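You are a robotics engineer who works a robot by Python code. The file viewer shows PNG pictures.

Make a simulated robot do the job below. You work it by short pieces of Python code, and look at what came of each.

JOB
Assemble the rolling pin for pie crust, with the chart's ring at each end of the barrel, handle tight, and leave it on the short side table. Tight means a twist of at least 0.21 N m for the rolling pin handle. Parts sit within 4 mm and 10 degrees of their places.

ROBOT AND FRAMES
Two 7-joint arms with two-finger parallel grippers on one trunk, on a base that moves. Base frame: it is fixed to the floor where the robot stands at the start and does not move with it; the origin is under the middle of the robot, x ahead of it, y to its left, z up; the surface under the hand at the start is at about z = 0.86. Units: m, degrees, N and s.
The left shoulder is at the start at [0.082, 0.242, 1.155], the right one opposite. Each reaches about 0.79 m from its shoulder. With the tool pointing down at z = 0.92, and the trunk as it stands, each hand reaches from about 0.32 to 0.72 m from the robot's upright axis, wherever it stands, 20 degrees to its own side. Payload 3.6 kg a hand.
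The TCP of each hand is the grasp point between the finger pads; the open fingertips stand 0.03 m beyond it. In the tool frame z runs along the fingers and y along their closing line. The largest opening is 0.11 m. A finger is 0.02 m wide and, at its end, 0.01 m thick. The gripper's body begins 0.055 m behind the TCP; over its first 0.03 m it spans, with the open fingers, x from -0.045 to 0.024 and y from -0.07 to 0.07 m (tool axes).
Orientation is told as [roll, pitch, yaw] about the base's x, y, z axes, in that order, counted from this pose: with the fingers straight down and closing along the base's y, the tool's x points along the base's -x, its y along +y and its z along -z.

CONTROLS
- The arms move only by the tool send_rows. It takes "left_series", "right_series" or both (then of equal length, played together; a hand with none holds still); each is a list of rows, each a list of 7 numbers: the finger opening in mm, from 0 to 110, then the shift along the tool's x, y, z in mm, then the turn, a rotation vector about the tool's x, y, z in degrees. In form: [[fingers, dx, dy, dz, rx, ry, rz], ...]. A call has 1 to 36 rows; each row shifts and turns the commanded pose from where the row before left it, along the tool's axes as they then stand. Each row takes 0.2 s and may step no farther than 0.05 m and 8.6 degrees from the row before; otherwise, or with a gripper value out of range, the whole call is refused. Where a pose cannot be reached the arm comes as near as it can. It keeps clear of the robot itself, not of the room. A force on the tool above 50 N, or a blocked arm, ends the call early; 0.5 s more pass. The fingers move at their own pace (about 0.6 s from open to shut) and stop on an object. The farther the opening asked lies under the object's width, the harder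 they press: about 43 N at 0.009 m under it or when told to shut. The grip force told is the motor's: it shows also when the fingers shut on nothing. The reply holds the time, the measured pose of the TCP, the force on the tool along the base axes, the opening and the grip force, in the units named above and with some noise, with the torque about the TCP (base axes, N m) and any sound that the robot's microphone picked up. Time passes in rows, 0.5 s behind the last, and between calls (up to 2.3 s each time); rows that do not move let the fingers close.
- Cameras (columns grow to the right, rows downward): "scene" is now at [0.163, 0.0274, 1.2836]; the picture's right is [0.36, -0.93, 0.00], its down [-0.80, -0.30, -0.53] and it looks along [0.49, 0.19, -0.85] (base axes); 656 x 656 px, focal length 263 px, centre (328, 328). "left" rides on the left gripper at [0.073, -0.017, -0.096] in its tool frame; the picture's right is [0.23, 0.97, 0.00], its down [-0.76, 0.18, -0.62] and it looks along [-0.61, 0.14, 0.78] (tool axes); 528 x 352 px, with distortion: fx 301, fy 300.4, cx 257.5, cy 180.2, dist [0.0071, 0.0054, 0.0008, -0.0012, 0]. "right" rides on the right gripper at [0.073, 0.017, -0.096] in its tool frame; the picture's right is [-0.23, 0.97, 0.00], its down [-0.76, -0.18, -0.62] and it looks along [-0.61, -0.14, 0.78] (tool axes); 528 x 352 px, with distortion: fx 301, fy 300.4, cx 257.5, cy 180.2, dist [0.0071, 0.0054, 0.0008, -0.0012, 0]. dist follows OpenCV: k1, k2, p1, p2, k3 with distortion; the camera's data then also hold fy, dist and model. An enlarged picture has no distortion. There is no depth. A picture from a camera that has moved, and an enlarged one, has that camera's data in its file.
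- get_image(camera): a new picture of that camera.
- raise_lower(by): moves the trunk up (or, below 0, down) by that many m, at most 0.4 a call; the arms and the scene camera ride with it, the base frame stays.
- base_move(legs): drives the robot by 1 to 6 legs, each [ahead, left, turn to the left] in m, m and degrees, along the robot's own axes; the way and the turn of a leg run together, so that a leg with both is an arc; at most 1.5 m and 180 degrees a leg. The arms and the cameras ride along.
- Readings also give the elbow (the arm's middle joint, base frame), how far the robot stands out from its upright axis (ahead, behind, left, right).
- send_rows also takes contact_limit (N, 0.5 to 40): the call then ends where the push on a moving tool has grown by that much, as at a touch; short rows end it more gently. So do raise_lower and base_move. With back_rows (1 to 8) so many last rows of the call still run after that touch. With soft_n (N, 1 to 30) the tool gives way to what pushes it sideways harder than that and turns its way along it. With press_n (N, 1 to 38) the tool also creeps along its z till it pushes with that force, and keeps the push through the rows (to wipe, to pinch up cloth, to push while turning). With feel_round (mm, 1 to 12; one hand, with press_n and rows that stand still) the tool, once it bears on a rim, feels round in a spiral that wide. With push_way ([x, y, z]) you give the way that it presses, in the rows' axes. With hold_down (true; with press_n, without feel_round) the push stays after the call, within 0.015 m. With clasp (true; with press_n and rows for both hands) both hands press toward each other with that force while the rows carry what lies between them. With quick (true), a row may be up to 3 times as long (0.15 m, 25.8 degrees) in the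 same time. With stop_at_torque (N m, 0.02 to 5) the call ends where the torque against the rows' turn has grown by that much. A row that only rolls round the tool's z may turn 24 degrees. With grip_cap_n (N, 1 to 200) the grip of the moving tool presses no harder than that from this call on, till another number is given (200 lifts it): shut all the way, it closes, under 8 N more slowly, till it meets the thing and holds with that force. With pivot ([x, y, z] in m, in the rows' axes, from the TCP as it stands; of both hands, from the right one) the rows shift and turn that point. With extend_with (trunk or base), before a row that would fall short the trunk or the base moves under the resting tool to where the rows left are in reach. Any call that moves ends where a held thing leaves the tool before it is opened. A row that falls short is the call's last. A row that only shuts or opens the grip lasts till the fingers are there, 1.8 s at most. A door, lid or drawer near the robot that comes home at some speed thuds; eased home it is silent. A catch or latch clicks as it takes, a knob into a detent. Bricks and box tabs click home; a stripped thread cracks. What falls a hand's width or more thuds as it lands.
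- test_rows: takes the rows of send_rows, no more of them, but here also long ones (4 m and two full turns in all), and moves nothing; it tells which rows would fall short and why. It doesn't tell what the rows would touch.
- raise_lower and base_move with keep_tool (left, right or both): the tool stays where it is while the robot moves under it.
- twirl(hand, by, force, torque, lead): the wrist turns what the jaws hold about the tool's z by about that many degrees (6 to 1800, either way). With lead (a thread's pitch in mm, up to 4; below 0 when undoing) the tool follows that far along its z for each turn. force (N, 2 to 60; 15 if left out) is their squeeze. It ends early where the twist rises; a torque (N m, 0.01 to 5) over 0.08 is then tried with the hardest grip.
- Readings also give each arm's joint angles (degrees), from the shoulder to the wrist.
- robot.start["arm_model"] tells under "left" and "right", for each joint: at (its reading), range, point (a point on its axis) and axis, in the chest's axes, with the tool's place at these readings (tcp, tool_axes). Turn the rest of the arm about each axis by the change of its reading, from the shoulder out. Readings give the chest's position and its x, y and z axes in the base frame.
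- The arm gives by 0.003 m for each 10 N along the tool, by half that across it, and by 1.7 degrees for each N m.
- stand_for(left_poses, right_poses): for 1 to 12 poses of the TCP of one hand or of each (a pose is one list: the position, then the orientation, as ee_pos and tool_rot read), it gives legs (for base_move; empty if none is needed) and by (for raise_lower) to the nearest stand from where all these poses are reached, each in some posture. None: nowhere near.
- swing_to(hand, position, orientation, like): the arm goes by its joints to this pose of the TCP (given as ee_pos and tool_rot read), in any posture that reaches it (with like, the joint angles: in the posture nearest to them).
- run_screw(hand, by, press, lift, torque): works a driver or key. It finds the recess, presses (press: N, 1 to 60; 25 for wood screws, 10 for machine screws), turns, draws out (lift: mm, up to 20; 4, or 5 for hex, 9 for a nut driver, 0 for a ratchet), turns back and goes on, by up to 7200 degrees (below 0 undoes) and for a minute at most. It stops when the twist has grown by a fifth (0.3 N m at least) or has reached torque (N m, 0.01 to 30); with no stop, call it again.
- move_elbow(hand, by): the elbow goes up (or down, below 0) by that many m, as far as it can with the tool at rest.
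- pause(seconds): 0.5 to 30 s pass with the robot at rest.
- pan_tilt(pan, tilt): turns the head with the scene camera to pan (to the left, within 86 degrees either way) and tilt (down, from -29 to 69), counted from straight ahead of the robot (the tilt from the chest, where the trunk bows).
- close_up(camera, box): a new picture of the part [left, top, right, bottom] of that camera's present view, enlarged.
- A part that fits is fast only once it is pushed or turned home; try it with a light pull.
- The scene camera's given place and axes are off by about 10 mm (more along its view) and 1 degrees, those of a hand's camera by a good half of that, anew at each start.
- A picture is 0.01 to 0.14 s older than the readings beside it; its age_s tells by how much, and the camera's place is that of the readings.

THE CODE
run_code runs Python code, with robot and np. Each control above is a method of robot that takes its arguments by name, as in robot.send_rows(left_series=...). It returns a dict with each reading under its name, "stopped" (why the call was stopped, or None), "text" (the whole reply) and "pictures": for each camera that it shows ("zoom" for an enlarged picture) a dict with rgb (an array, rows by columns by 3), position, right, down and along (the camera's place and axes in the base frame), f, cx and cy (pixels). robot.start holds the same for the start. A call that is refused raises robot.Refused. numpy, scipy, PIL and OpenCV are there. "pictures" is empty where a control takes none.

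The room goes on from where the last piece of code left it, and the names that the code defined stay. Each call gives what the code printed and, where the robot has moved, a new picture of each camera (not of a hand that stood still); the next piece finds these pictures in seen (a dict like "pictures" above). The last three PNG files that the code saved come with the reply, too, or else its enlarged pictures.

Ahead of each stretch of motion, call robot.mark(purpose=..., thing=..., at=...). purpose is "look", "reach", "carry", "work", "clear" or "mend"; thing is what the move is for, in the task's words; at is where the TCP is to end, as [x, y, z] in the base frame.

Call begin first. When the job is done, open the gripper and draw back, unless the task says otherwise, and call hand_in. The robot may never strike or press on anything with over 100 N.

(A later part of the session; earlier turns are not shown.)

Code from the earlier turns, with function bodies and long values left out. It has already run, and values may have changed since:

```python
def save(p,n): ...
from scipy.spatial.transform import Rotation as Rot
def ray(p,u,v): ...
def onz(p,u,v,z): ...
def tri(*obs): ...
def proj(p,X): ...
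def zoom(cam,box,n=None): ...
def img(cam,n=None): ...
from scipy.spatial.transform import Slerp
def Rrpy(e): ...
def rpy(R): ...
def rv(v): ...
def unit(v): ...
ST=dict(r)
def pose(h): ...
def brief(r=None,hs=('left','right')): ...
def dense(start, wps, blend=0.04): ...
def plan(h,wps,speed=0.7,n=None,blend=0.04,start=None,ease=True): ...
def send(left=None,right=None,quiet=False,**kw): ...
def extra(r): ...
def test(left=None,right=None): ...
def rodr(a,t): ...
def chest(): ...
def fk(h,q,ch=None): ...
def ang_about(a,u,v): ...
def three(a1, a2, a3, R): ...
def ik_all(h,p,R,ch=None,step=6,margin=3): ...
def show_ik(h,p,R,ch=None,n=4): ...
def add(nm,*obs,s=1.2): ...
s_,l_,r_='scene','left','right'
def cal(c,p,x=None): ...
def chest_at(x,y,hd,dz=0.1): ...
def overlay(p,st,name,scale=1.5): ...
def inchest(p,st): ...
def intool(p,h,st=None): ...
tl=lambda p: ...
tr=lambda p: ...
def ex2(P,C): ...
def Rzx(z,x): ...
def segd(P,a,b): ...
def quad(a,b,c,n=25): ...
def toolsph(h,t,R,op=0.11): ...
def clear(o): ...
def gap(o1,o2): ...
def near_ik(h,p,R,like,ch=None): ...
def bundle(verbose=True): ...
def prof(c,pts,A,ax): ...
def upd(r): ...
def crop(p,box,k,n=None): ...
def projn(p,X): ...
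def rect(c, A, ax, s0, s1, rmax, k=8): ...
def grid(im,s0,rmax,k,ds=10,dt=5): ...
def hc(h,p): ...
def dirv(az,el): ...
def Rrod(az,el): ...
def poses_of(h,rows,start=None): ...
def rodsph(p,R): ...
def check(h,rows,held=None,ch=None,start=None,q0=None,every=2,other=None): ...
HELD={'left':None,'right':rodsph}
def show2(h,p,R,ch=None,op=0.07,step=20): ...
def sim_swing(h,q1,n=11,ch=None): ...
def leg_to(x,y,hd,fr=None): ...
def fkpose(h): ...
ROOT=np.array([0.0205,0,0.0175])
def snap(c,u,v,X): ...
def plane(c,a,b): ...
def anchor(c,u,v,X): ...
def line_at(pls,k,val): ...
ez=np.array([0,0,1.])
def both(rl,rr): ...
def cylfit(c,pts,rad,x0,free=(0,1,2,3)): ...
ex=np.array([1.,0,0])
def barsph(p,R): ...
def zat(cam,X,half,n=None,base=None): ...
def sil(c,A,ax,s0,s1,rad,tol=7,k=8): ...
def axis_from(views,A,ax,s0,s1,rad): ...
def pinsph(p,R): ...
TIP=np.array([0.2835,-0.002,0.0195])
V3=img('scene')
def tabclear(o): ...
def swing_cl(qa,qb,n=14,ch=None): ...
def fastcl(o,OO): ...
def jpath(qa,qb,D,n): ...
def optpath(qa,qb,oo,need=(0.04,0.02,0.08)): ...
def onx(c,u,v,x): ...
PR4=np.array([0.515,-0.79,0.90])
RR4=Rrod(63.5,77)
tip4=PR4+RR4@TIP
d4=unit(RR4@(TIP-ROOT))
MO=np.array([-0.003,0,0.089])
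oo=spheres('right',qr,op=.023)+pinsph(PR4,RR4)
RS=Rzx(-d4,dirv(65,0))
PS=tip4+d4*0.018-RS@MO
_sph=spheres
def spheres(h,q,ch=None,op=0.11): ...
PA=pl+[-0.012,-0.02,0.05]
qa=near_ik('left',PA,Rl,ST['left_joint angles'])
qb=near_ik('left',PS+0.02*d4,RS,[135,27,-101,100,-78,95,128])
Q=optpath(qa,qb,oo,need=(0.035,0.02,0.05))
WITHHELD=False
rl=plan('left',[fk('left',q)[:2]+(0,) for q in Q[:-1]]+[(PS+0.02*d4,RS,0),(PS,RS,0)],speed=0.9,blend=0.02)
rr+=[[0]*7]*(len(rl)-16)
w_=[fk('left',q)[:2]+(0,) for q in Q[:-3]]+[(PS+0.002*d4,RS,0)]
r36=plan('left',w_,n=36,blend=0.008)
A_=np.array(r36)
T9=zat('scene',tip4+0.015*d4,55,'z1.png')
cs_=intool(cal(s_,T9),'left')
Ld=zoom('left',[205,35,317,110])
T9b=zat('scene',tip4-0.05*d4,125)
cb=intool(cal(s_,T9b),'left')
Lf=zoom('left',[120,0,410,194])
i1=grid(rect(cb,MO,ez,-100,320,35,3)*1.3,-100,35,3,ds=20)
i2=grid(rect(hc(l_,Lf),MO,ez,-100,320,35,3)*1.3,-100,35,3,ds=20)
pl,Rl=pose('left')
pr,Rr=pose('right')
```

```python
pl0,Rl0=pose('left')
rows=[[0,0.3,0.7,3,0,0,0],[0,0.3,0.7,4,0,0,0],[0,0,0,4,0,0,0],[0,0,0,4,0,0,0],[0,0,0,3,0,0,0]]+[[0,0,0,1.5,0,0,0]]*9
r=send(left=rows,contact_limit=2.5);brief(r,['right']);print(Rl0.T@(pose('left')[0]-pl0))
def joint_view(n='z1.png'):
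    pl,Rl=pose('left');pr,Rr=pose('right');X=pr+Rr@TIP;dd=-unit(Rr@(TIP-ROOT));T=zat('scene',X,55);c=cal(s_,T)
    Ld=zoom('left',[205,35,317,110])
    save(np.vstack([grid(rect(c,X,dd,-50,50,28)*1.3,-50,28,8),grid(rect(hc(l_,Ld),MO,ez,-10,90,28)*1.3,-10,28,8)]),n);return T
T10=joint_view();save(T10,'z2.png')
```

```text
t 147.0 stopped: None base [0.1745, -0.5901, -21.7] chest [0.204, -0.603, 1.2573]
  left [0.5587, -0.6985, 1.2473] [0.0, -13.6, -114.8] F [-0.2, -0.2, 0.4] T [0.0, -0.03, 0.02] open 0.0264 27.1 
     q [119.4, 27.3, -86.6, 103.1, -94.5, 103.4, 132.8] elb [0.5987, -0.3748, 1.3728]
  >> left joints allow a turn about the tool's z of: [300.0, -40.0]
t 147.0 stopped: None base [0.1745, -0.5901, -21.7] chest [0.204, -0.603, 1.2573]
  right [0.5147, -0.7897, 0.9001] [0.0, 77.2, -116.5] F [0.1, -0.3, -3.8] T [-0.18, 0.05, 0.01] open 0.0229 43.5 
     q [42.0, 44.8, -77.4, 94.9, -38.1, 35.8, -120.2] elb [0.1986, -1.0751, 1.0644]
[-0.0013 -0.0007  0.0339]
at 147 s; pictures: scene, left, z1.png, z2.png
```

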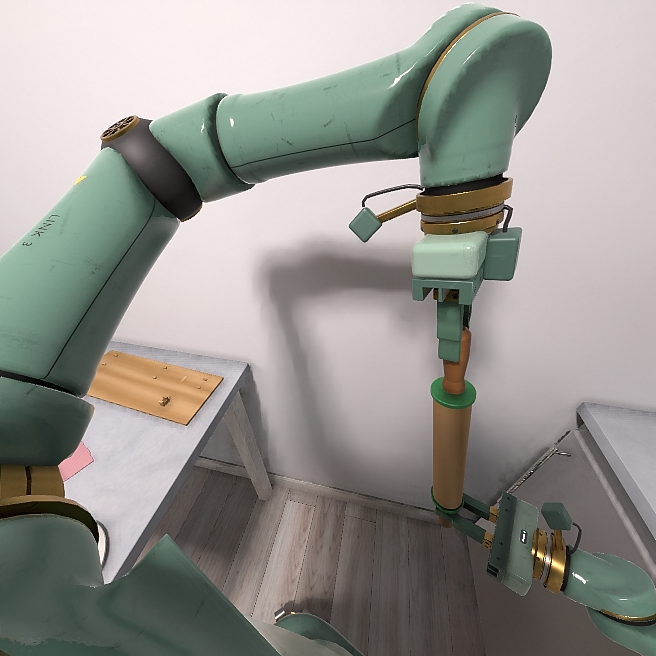

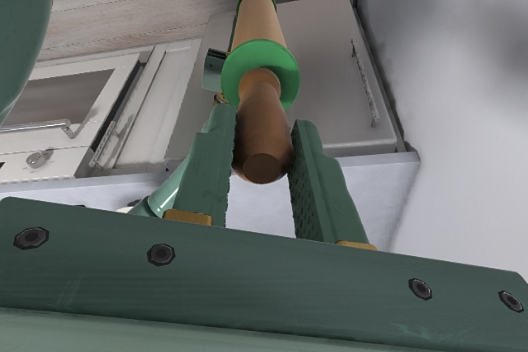

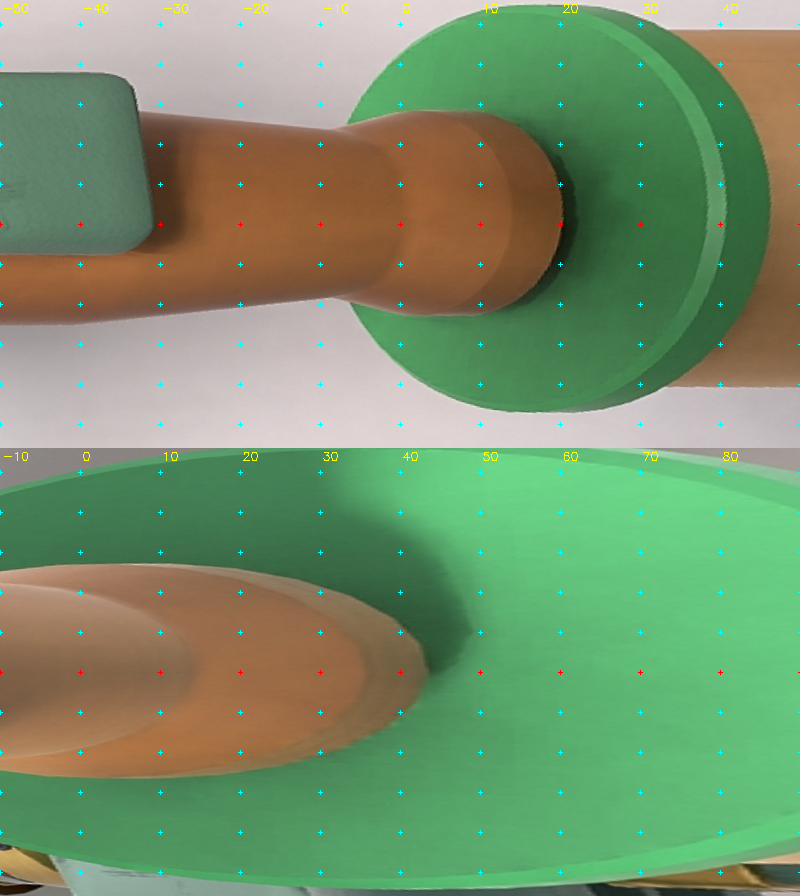

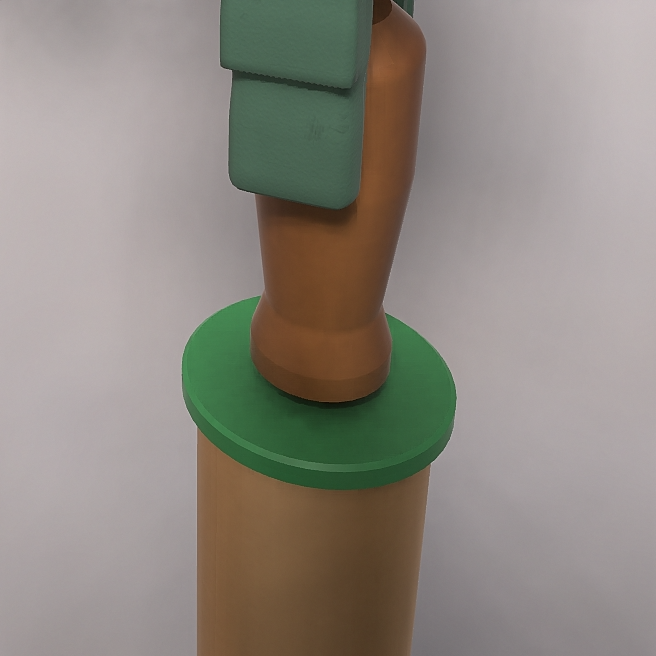

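```python
pl0,Rl0=pose('left')
r=send(left=[[0,0,0,1.0,0,0,0]]*6,contact_limit=3);brief(r,['right']);print(Rl0.T@(pose('left')[0]-pl0))
T10=joint_view()
for rows in ([[0,0,0,0,0,0,20]]*14,[[0,0,0,0.08,0,0,20]]*14):
    try: print(robot.test_rows(left_series=rows,pivot=[-0.003,0,0.089])['text'])
    except Exception as e: print(e)
```

```text
t 148.4 stopped: stopped in row 5 (left hand): the force on the tool changed by as much as was asked; the commanded pose now lies on the row's line, as far along as the tool got base [0.1745, -0.5901, -21.7] chest [0.204, -0.6029, 1.2573]
  left [0.5586, -0.6985, 1.2462] [0.0, -13.7, -114.8] F [-0.3, 0.4, -0.3] T [-0.06, 0.02, 0.06] open 0.0264 26.8 
     q [119.1, 27.4, -86.5, 103.4, -94.6, 103.2, 133.1] elb [0.6, -0.3732, 1.3745]
  >> left joints allow a turn about the tool's z of: [300.0, -40.0]
  >> stopped in row 5 (left hand): the force on the tool changed by as much as was asked; the commanded pose now lies on the row's line, as far along as the tool got
t 148.4 stopped: stopped in row 5 (left hand): the force on the tool changed by as much as was asked; the commanded pose now lies on the row's line, as far along as the tool got base [0.1745, -0.5901, -21.7] chest [0.204, -0.6029, 1.2573]
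  right [0.5146, -0.7885, 0.8979] [0.7, 77.2, -115.9] F [0.5, 0.1, -4.3] T [-0.26, -0.03, 0.03] open 0.0229 43.5 
     q [41.9, 44.8, -77.3, 94.8, -38.1, 36.0, -120.5] elb [0.1986, -1.0751, 1.0644]
[ 0.0002 -0.0001  0.0011]
every row is in reach
every row is in reach
at 148 s; pictures: scene, z1.png
```

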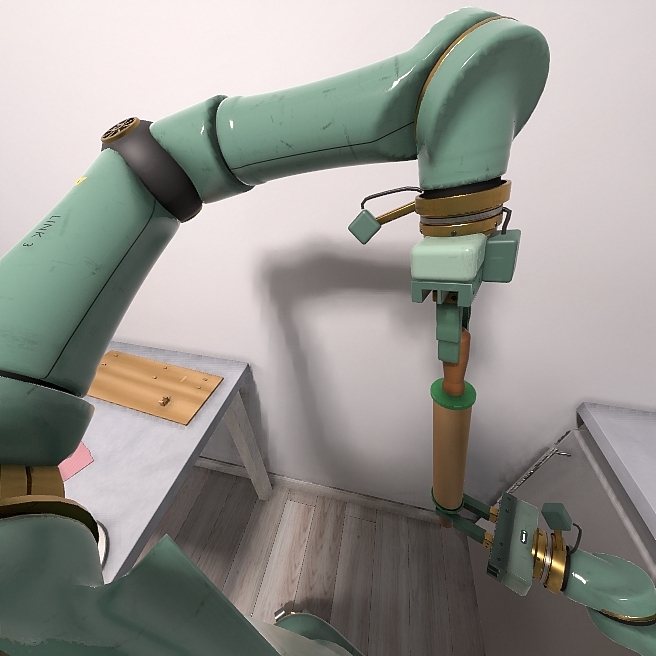

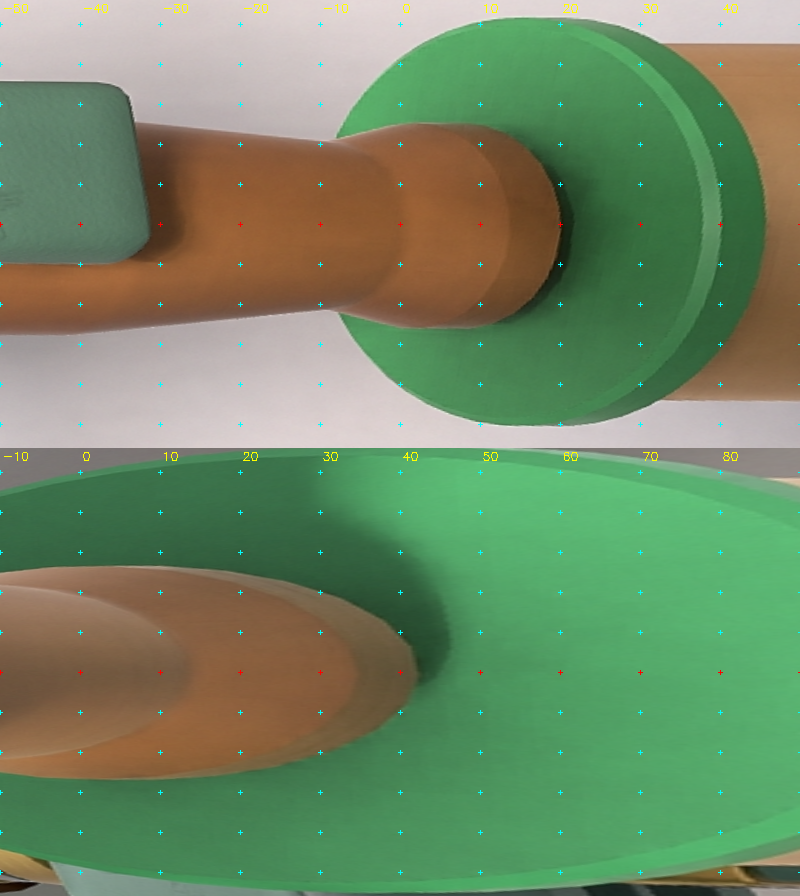

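```python
pl0,Rl0=pose('left')
robot.mark(purpose='work',thing='rolling pin handle',at=list(map(float,pl0)))
kw=dict(pivot=[-0.003,0,0.089],press_n=4,stop_at_torque=0.2)
try: r=send(left=[[0,0,0,0,0,0,a_] for a_ in [0,6,12]+[18]*13+[12,6]],**kw)
except robot.Refused as e:
    print(e);r=send(left=[[0,0,0,0,0,0,a_] for a_ in [0,4]+[8.5]*31+[3]],**kw)
brief(r,['right']);print(Rl0.T@(pose('left')[0]-pl0))
T10=joint_view()
```

```text
t 152.5 stopped: None base [0.1745, -0.5901, -21.7] chest [0.2038, -0.6031, 1.2573]
  left [0.555, -0.6999, 1.2441] [-13.4, 0.2, -24.7] F [-0.3, 0.6, 3.4] T [0.06, 0.17, -0.03] open 0.0264 26.9 
     q [121.4, 26.9, -89.3, 103.5, -91.7, 100.6, -136.0] elb [0.5979, -0.3753, 1.3825]
  >> left joints allow a turn about the tool's z of: [30.0, -310.0]
t 152.5 stopped: None base [0.1745, -0.5901, -21.7] chest [0.2038, -0.6031, 1.2573]
  right [0.5134, -0.7909, 0.8986] [0.7, 77.3, -116.0] F [-1.0, -1.6, -7.8] T [-0.22, -0.03, 0.01] open 0.0229 43.0 
     q [41.7, 44.7, -77.2, 94.6, -38.0, 36.1, -120.8] elb [0.1965, -1.0745, 1.0623]
[-0.0022 -0.0027  0.0027]
at 153 s; pictures: scene, left, z1.png
```

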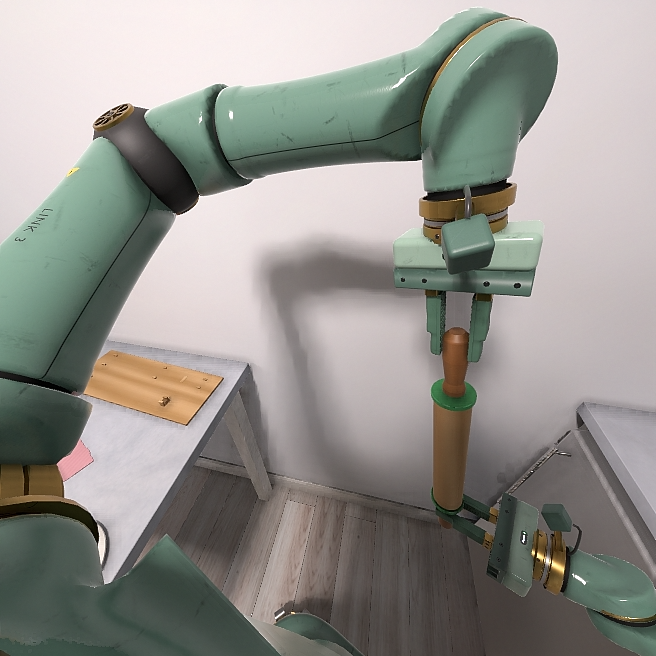

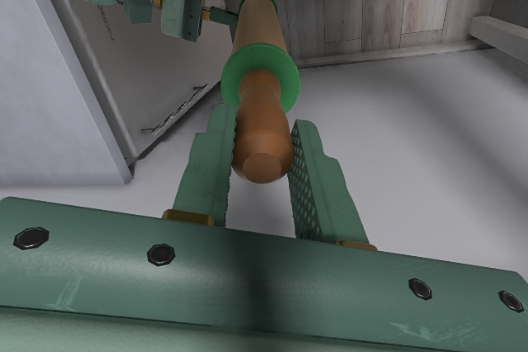

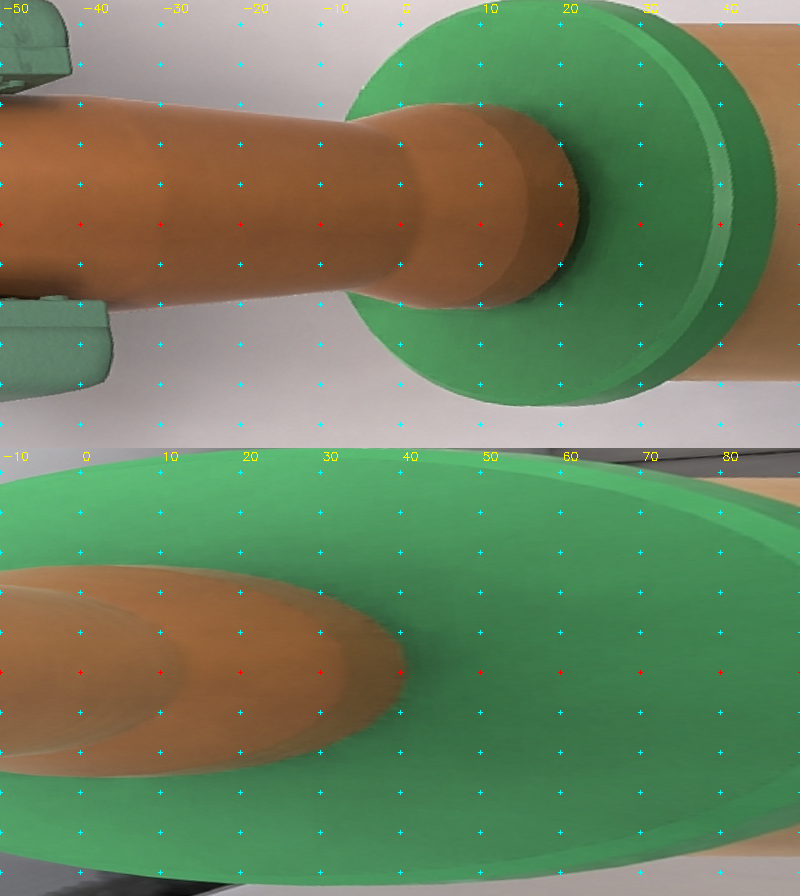

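```python
rows=[[38,0,0,0,0,0,0]];Racc=np.eye(3)
for a_,w_ in ((-4,.3),(-8,.4),(-8,.3)):
    rows.append([38]+list(map(float,Racc.T@np.array([-3.4,0,11])*w_))+[0,0,a_]);Racc=Racc@rv([0,0,a_])
rows+=[[38,0,0,0,0,0,a_] for a_ in [-16]+[-23]*10+[-14,-6]]
r=send(left=rows);brief(r,['right'])
pl,Rl=pose('left');Lg=zoom('left',[150,40,380,235-41]);cs_=intool(cal(s_,zat('scene',pl+Rl[:,2]*0.04,70)),'left');O0=np.array([0,0,0.078])
i1=grid(rect(cs_,O0,ez,-130,50,32,6)*1.4,-130,32,6);i2=grid(rect(hc(l_,Lg),O0,ez,-130,50,32,6)*1.4,-130,32,6);save(np.vstack([i1,i2]),'z1.png')
print(unit(np.cross(ez,O0-cs_['position'])),cs_['position'])
```

```text
t 156.5 stopped: None base [0.1745, -0.5901, -21.7] chest [0.204, -0.603, 1.2573]
  left [0.5577, -0.7028, 1.2334] [-3.7, -12.6, -98.2] F [0.2, 0.1, 0.2] T [-0.03, 0.02, 0.0] open 0.0382 0.1 
     q [115.1, 26.1, -83.7, 103.8, -99.2, 105.4, 150.3] elb [0.6066, -0.3798, 1.3606]
  >> left joints allow a turn about the tool's z of: [320.0, -20.0]
t 156.5 stopped: None base [0.1745, -0.5901, -21.7] chest [0.204, -0.603, 1.2573]
  right [0.5136, -0.7907, 0.8991] [-0.4, 77.0, -117.0] F [0.2, 0.1, -4.5] T [-0.2, 0.1, 0.04] open 0.0229 42.8 
     q [41.9, 44.7, -77.4, 94.8, -38.1, 35.9, -120.3] elb [0.1971, -1.0747, 1.0677]
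[-0.9964 -0.0844  0.    ] [ 0.0221 -0.2611 -0.1784]
at 157 s; pictures: scene, left, z1.png
```

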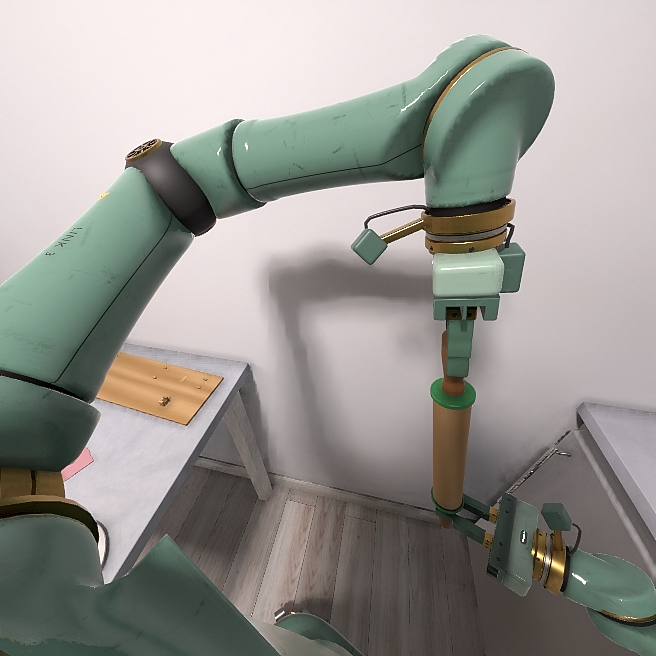

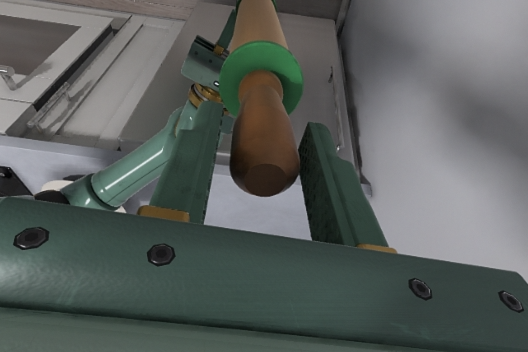

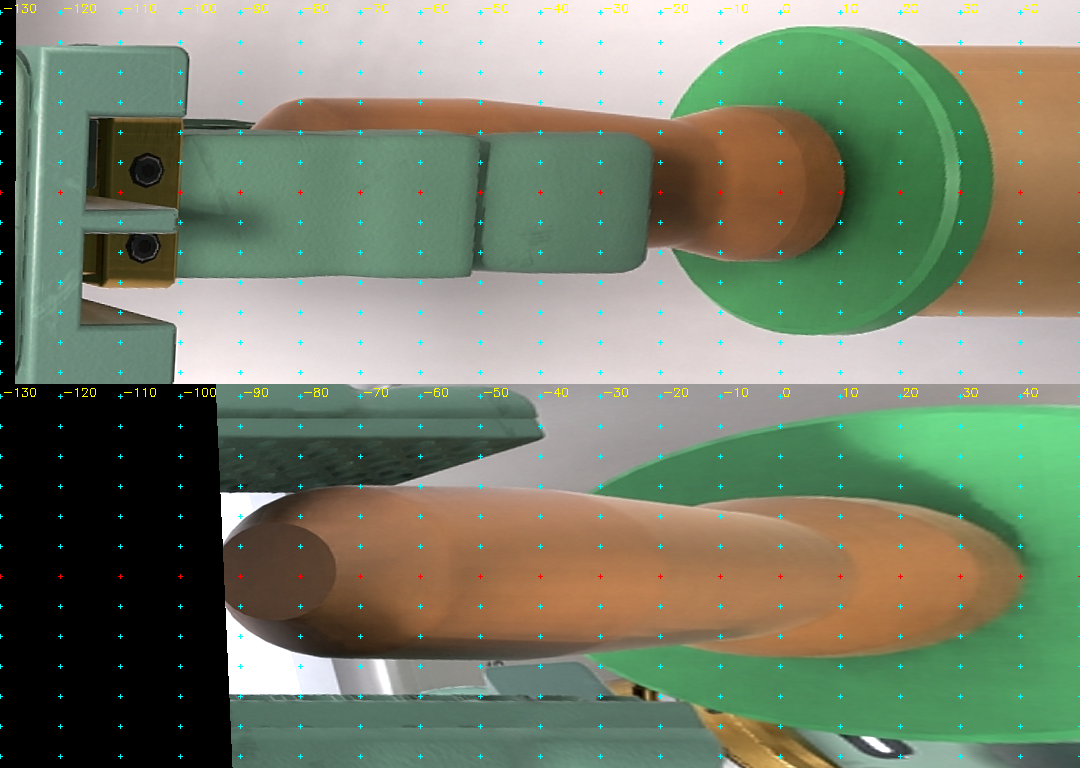

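```python
r=send(left=[[34,0.8,0.4,0,0,0,0]],grip_cap_n=200,quiet=True)
pl0,Rl0=pose('left');Ra=zoom('right',[140,60,360,207])
r=upd(robot.twirl(hand='left',by=1440,force=25,torque=0.32,lead=1.5));brief(r);extra(r);print(Rl0.T@(pose('left')[0]-pl0))
T10=joint_view();Rb=zoom('right',[140,60,360,207]);save(np.hstack([Ra['rgb'],Rb['rgb']]),'z2.png')
```

```text
t 201.8 stopped: the twist at the wrist rose to the torque asked for base [0.1745, -0.5901, -21.7] chest [0.2041, -0.6029, 1.2573]
  left [0.5566, -0.702, 1.2269] [-12.5, 5.1, -3.1] F [0.9, -0.1, -0.3] T [0.03, 0.02, -0.01] open 0.0416 0.2 
     q [117.9, 27.0, -88.0, 104.8, -94.9, 100.1, -112.4] elb [0.6034, -0.3787, 1.3714]
  right [0.5139, -0.7905, 0.8991] [-0.4, 77.0, -117.0] F [-1.1, -0.2, -3.8] T [-0.17, 0.11, -0.01] open 0.0229 42.8 
     q [42.0, 44.7, -77.5, 94.8, -38.1, 35.8, -120.1] elb [0.1971, -1.0747, 1.0677]
  >> fingers rolled: 1160.0
  >> strokes: 8
  >> stopped: the twist at the wrist rose to the torque asked for
[ 0.0023 -0.0014  0.0051]
at 202 s; pictures: scene, left, z1.png, z2.png
```

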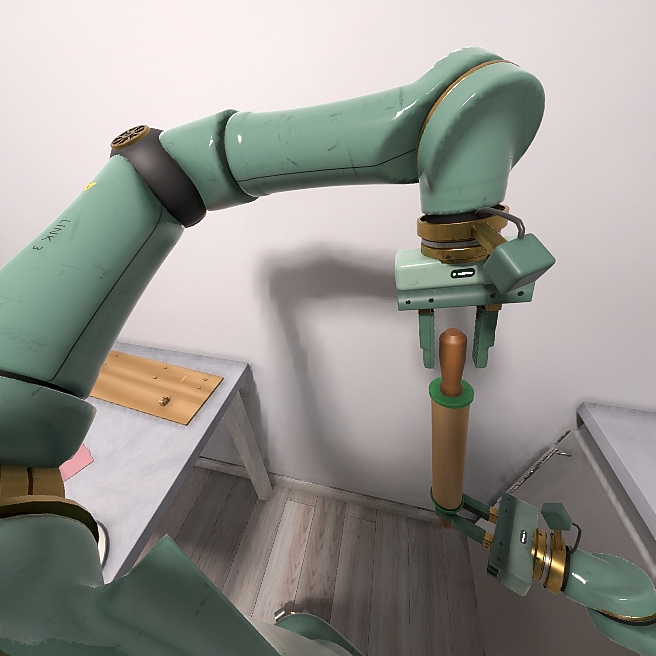

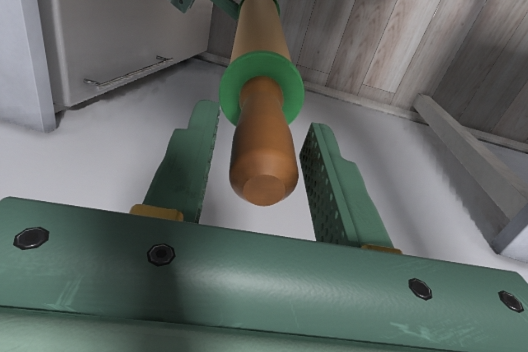

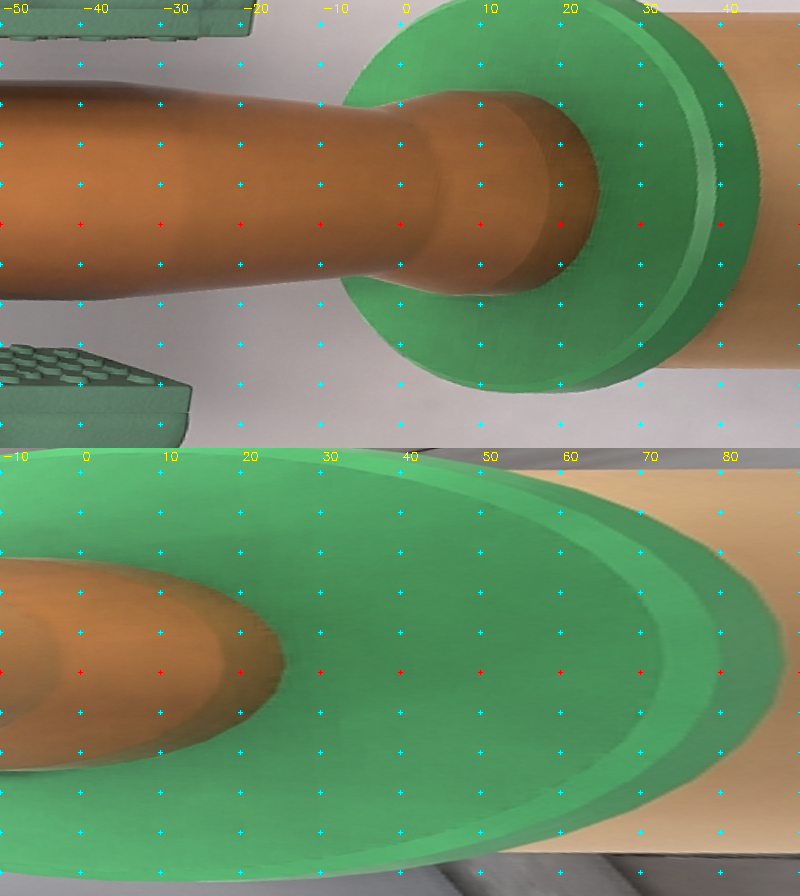

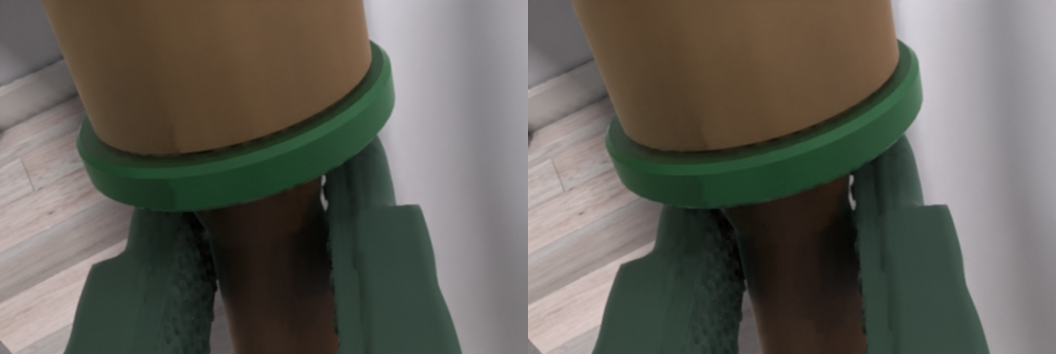

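```python
def pinsph(p,R): return rodsph(p,R)+[(p+R@[x,0,0.019],0.025) for x in np.linspace(0.04,0.25,9)]+[(p+R@[x,-0.002,0.023],0.015) for x in (0.29,0.315,0.343)]
HELD['right']=pinsph;HELD['left']=None
pl,Rl=pose('left');pr,Rr=pose('right');A_=pr+Rr@ROOT;B_=pl+Rl@[0,0.001,0.07];dp=unit(B_-A_);BC=A_+dp*0.125;print(dp,BC,np.linalg.norm(B_-A_))
RG=Rzx(np.cross(dp,np.cross(dirv(-100,0),dp)),dp);PG=BC-RG[:,2]*0.011
sl=Slerp([0,1],Rot.from_matrix([Rl,RG]));back=-RG[:,2]
rl=plan('left',[(pl-Rl[:,2]*0.075,Rl,60),(pl-Rl[:,2]*0.06+back*0.085,sl(.22).as_matrix(),80),(PG+back*0.085+dp*0.01,sl(.97).as_matrix(),80),(PG+back*0.05,RG,80)],speed=0.85,blend=0.04,start=(pl,Rl,48))
print(len(rl));check('left',rl);test(left=rl)
```

```text
[0.1041 0.2204 0.9699] [ 0.5366 -0.7436  1.0364] 0.2510442623110359
21
0 [ 0.557 -0.701  1.229] [ 119   27  -89  104  -93   99 -113] [ 0.6  -0.38  1.37] [0.589, 0.157, 1.155, 0.326] 0.003
2 [ 0.563 -0.687  1.289] [ 126   28  -88   99  -90  107 -120] [ 0.59 -0.37  1.4 ] [0.589, 0.161, 1.151, 0.326] 0.029
4 [ 0.57  -0.646  1.282] [ 120   39  -84  104  -84  103 -116] [ 0.59 -0.31  1.37] [0.57, 0.131, 1.093, 0.326] 0.024
6 [ 0.575 -0.609  1.259] [ 112   52  -81  110  -77   95 -111] [ 0.59 -0.25  1.32] [0.501, 0.105, 1.036, 0.326] 0.031
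8 [ 0.571 -0.616  1.219] [ 100   57  -78  115  -70   81 -105] [ 0.58 -0.23  1.28] [0.463, 0.094, 1.014, 0.315] 0.018
10 [ 0.567 -0.623  1.179] [  90   61  -80  118  -60   65 -103] [ 0.57 -0.21  1.24] [0.433, 0.092, 0.995, 0.278] 0.024
12 [ 0.563 -0.63   1.138] [  74   63  -76  119  -51   53 -106] [ 0.56 -0.2   1.2 ] [0.407, 0.098, 0.983, 0.241] 0.031
14 [ 0.56  -0.636  1.098] [  58   62  -72  118  -38   44 -116] [ 0.54 -0.19  1.16] [0.392, 0.113, 0.979, 0.189] 0.036
16 [ 0.556 -0.643  1.058] [  41   58  -65  114  -25   41 -128] [ 0.51 -0.2   1.11] [0.39, 0.136, 0.983, 0.126] 0.044
18 [ 0.55  -0.663  1.023] [  28   49  -59  109  -16   41 -138] [ 0.49 -0.22  1.06] [0.41, 0.152, 1.003, 0.063] 0.041
20 [ 0.546 -0.685  1.022] [  29   45  -61  108  -13   38 -139] [ 0.49 -0.24  1.04] [0.426, 0.157, 1.02, 0.058] 0.026
every row is in reach
at 202 s; pictures: scene
```

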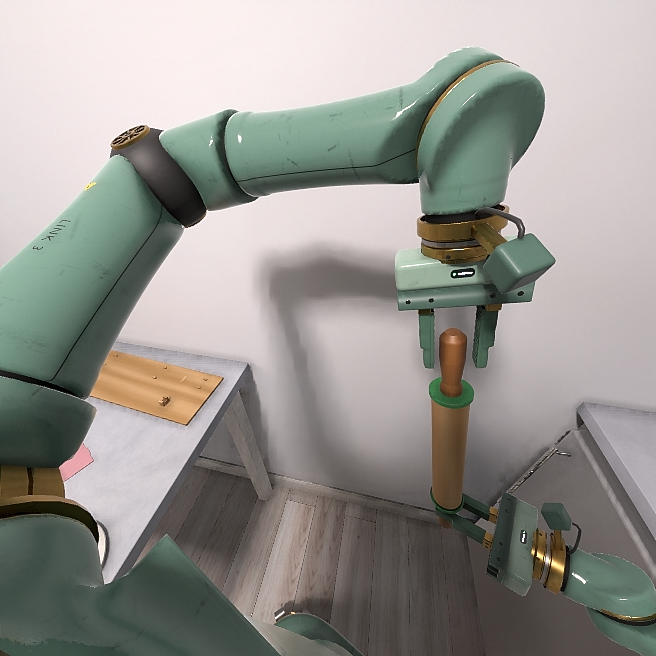

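```python
robot.mark(purpose='reach',thing='rolling pin',at=list(map(float,PG)))
r=send(left=rl)
Lh=zoom('left',[100,0,440,228]);c=hc(l_,Lh);save(grid(rect(c,np.array([0,0,.061]),ex,-130,30,32,6)*1.3,-130,32,6),'z1.png')
pa,w,e=sil(c,np.array([0,0,.061]),ex,-60,25,22.3,tol=9);print(w,e,line_at([pa,(ez,0.061)],0,0.0),line_at([pa,(ez,0.061)],0,-0.05))
pl,Rl=pose('left');print(Rl.T@(BC-pl),Rl.T@dp)
```

```text
t 206.2 stopped: None base [0.1745, -0.5901, -21.7] chest [0.2042, -0.6023, 1.2576]
  left [0.5451, -0.6877, 1.0232] [163.4, 75.6, -116.0] F [0.2, -0.4, 0.5] T [0.03, 0.0, -0.03] open 0.0794 0.1 
     q [26.4, 43.9, -57.4, 107.9, -17.5, 37.3, -135.0] elb [0.4782, -0.2379, 1.039]
  >> left joints allow a turn about the tool's z of: [70.0, -360.0]
46.0 0.035 [ 0.     -0.0018  0.061 ] [-0.05   -0.0015  0.061 ]
[-0.0007 -0.0003  0.058 ] [1.     0.0044 0.0041]
at 206 s; pictures: scene, left, z1.png
```

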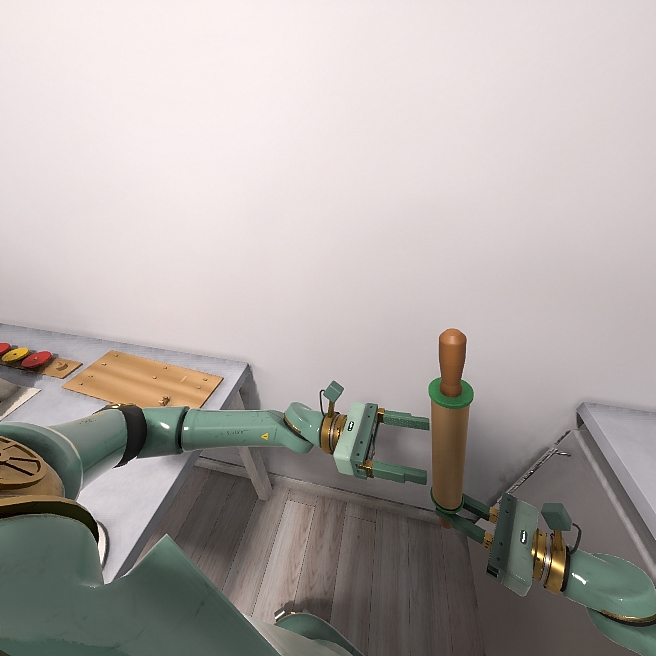

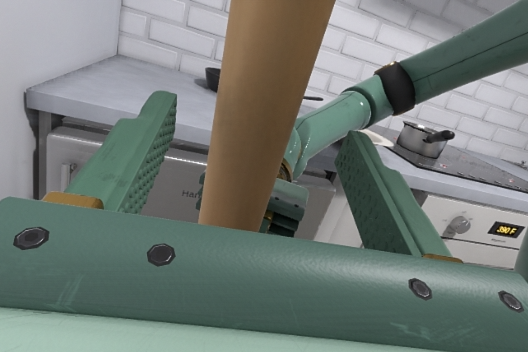

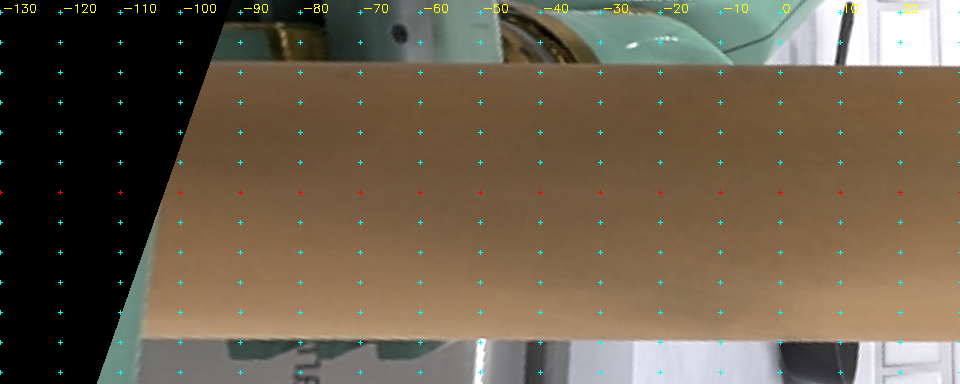

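```python
rows=[[o_,0,-2*w_,47*w_,0,0,0] for o_,w_ in zip((76,72,66,62,60),(.12,.26,.3,.22,.1))]+[[0]*7]*3
r=send(left=rows);brief(r,['right'])
if 0.042<r['left_opening']<0.046 and r['left_gripper_force']>35:
    pr,Rr=pose('right');La=img('left')
    robot.mark(purpose='clear',thing='fixed handle',at=list(map(float,pr-Rr[:,2]*0.09)))
    r=send(right=[[56,0,0,0,0,0,0]]*2);brief(r,['left'])
```

```text
t 208.4 stopped: None base [0.1745, -0.5901, -21.7] chest [0.2043, -0.6025, 1.2572]
  left [0.5416, -0.7325, 1.0349] [163.1, 75.5, -116.2] F [-0.5, 0.3, 0.0] T [0.04, -0.02, -0.1] open 0.0443 43.1 
     q [31.6, 38.0, -61.2, 107.0, -16.0, 30.2, -132.2] elb [0.4949, -0.2732, 1.0265]
  >> left joints allow a turn about the tool's z of: [70.0, -360.0]
t 208.4 stopped: None base [0.1745, -0.5901, -21.7] chest [0.2043, -0.6025, 1.2572]
  right [0.5143, -0.7895, 0.8986] [-0.3, 77.1, -116.8] F [-0.6, 0.1, -4.6] T [-0.17, 0.07, 0.05] open 0.0229 43.3 
     q [42.0, 44.8, -77.4, 94.8, -38.1, 35.9, -120.3] elb [0.1971, -1.0747, 1.0677]
t 209.2 stopped: None base [0.1745, -0.5901, -21.7] chest [0.2043, -0.6026, 1.2572]
  right [0.5152, -0.79, 0.8989] [-0.3, 77.2, -117.1] F [0.2, -0.6, -0.2] T [0.01, 0.04, 0.03] open 0.0557 0.1 
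     q [42.1, 44.8, -77.4, 94.8, -38.1, 36.0, -120.1] elb [0.1971, -1.0747, 1.0677]
  >> right joints allow a turn about the tool's z of: [360.0, -60.0]
t 209.2 stopped: None base [0.1745, -0.5901, -21.7] chest [0.2043, -0.6026, 1.2572]
  left [0.5398, -0.7322, 1.0334] [163.0, 75.7, -116.2] F [0.4, -0.6, 0.0] T [0.06, -0.03, 0.0] open 0.0443 42.5 
     q [31.5, 38.0, -61.2, 106.9, -16.1, 30.2, -132.3] elb [0.4949, -0.2732, 1.0265]
at 209 s; pictures: scene, right, left
```

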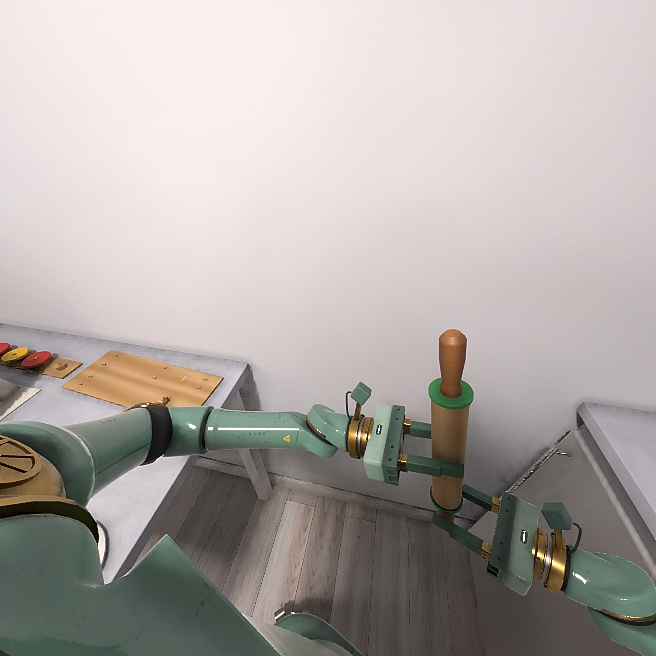

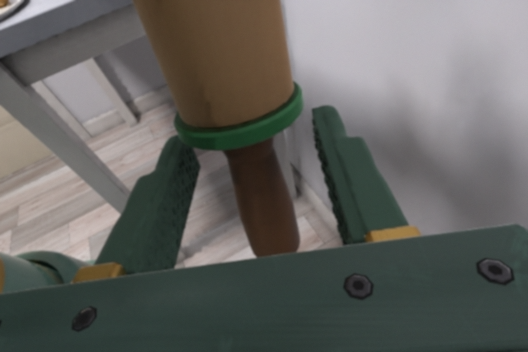

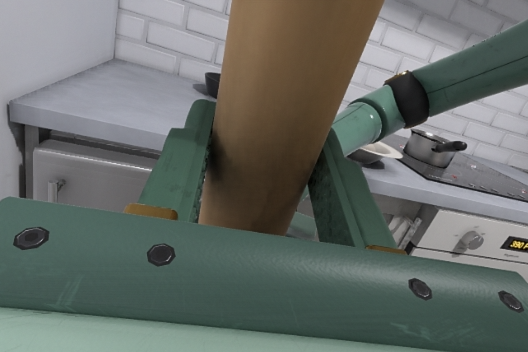

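```python
HELD['right']=None
def fullpin(p,R): return [(p+R@[x,0,0.011],0.026 if abs(x)<0.125 else 0.015) for x in np.linspace(-0.2,0.2,17)]
HELD['left']=fullpin
def rob(P):
    x,y,h=ST['robot x, y, heading'];return np.array([x,y,0])+rv([0,0,h])@np.array(P,float)
hd=ST['robot x, y, heading'][2];pl,Rl=pose('left');pr,Rr=pose('right')
rr=plan('right',[(pr-Rr[:,2]*0.065,Rr,70),(rob([0.37,-0.19,1.12]),Rrod(hd+60,70),100)],n=13,blend=0.03)+[[100]+[0]*6]*8
rl=[[0]*7]*3+plan('left',[(rob([0.44,0.15,1.10]),Rrpy([0,0,hd+90]),0)],n=18)
g_=both(rl,rr);print(g_);check('left',rl,every=5);check('right',rr,every=3);t_=robot.test_rows(left_series=rl,right_series=rr)['text'];print(t_)
if g_[4:].min()>0.015 and 'every' in t_:
    robot.mark(purpose='carry',thing='rolling pin',at=list(map(float,rob([0.44,0.15,1.10]))))
    r=send(left=rl,right=rr);print(r['stands out'])
```

```text
[0.008 0.011 0.028 0.054 0.071 0.097 0.119 0.129 0.142 0.143 0.141 0.141
 0.134 0.125 0.118 0.112 0.109 0.109 0.113 0.117 0.12 ]
0 [ 0.54  -0.732  1.033] [  30   37  -60  107  -19   30 -130] [ 0.49 -0.27  1.02] [0.461, 0.162, 1.058, -0.033] 0.008
5 [ 0.552 -0.717  1.042] [  46   47  -72  113  -21   20 -114] [ 0.54 -0.25  1.08] [0.433, 0.147, 1.034, -0.033] 0.032
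10 [ 0.583 -0.68   1.063] [ 113   46 -131  120  -15   12  -90] [ 0.6  -0.27  1.31] [0.518, 0.115, 1.059, 0.011] 0.134
15 [ 0.614 -0.643  1.083] [ 136   31 -143  115  -54   36  -52] [ 0.57 -0.33  1.42] [0.588, 0.091, 1.118, 0.111] 0.131
20 [ 0.639 -0.613  1.1  ] [ 140   20 -143  108  -68   62  -53] [ 0.56 -0.39  1.45] [0.588, 0.076, 1.155, 0.203] 0.09
0 [ 0.514 -0.791  0.899] [  41   45  -75   95  -40   37 -119] [ 0.2  -1.07  1.06] [0.983, 0.232, 1.586, 0.01] 0.008
3 [ 0.486 -0.847  0.92 ] [  41   55  -74   99  -36   42 -124] [ 0.16 -1.1   1.1 ] [1.037, 0.252, 1.605, 0.031] 0.048
6 [ 0.471 -0.87   0.999] [  49   70  -78  119  -29   24 -110] [ 0.12 -1.13  1.16] [1.055, 0.263, 1.605, 0.114] 0.075
9 [ 0.456 -0.892  1.08 ] [ 66  83 -86 134 -46  12 -74] [ 0.08 -1.14  1.22] [1.062, 0.276, 1.605, 0.199] 0.101
12 [ 0.448 -0.903  1.12 ] [ 66  88 -78 140 -74  14 -38] [ 0.05 -1.14  1.24] [1.062, 0.283, 1.605, 0.241] 0.124
15 [ 0.448 -0.903  1.12 ] [ 66  88 -78 140 -74  14 -38] [ 0.05 -1.14  1.24] [1.062, 0.283, 1.605, 0.241] 0.124
18 [ 0.448 -0.903  1.12 ] [ 66  88 -78 140 -74  14 -38] [ 0.05 -1.14  1.24] [1.062, 0.283, 1.605, 0.241] 0.124
20 [ 0.448 -0.903  1.12 ] [ 66  88 -78 140 -74  14 -38] [ 0.05 -1.14  1.24] [1.062, 0.283, 1.605, 0.241] 0.124
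every row is in reach
t 214.0 stopped: None base [0.1745, -0.5901, -21.7] chest [0.2044, -0.6022, 1.2573]
  left [0.6394, -0.6124, 1.1005] [-0.1, 0.3, 67.8] F [0.3, -0.8, -3.8] T [-0.12, 0.06, 0.01] open 0.0441 42.7 
     q [142.5, 17.3, -146.7, 108.3, -62.0, 57.8, -55.4] elb [0.5471, -0.3956, 1.4636]
  right [0.4465, -0.903, 1.1191] [0.3, 69.8, -141.5] F [0.2, 0.3, 0.8] T [0.01, -0.03, 0.01] open 0.1009 0.1 
     q [74.4, 88.6, -86.3, 140.6, -75.0, 13.4, -37.4] elb [0.0513, -1.1386, 1.2465]
  >> left joints allow a turn about the tool's z of: [120.0, -220.0]
  >> right joints allow a turn about the tool's z of: [210.0, -130.0]
[0.499, 0.304, 0.389, 0.618]
at 214 s; pictures: scene, right, left
```

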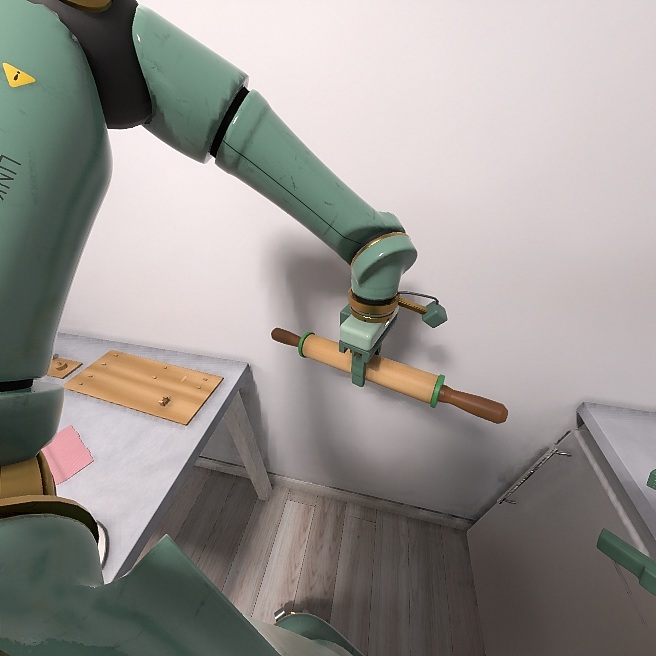

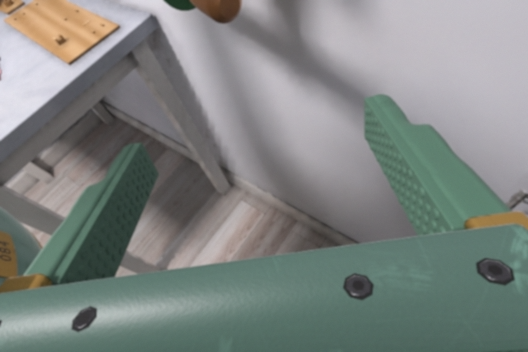

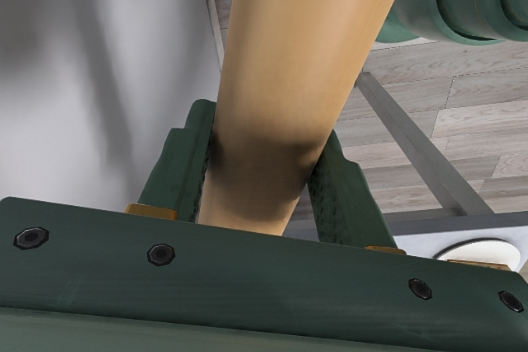

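```python
zoom('scene',[265,250,525,510],'z1.png')
wp=[ST['robot x, y, heading'],(-0.15,-0.55,-10),(-0.42,-0.38,70)]
legs=[leg_to(*b_,fr=a_) for a_,b_ in zip(wp[:-1],wp[1:])];print(legs)
robot.mark(purpose='carry',thing='rolling pin',at=[-0.41,0.085,1.10])
r=upd(robot.pan_tilt(pan=80,tilt=25))
r=upd(robot.base_move(legs=legs));brief(r);extra(r)
B2=img('scene')
```

```text
[[-0.3236767040328635, -0.05013905763829437, 11.7], [-0.16164086962401233, 0.3065238666891065, 80.0]]
t 270.3 stopped: None base [-0.4187, -0.3817, 70.1] chest [-0.4047, -0.3481, 1.2567]
  left [-0.4071, 0.0869, 1.0994] [-0.1, 0.3, 159.4] F [1.4, 0.6, -4.3] T [-0.08, -0.09, -0.01] open 0.0441 41.8 
     q [142.5, 17.3, -146.7, 108.3, -61.9, 57.8, -55.5] elb [-0.6267, -0.0119, 1.4594]
  right [-0.1127, -0.0975, 1.119] [0.2, 69.8, -49.8] F [0.8, -0.6, -0.2] T [-0.03, -0.03, 0.01] open 0.1009 0.1 
     q [74.4, 88.5, -86.3, 140.6, -75.0, 13.4, -37.4] elb [0.1316, -0.487, 1.2456]
  >> cut short: leg 2
at 270 s; pictures: scene, right, left, z1.png
```

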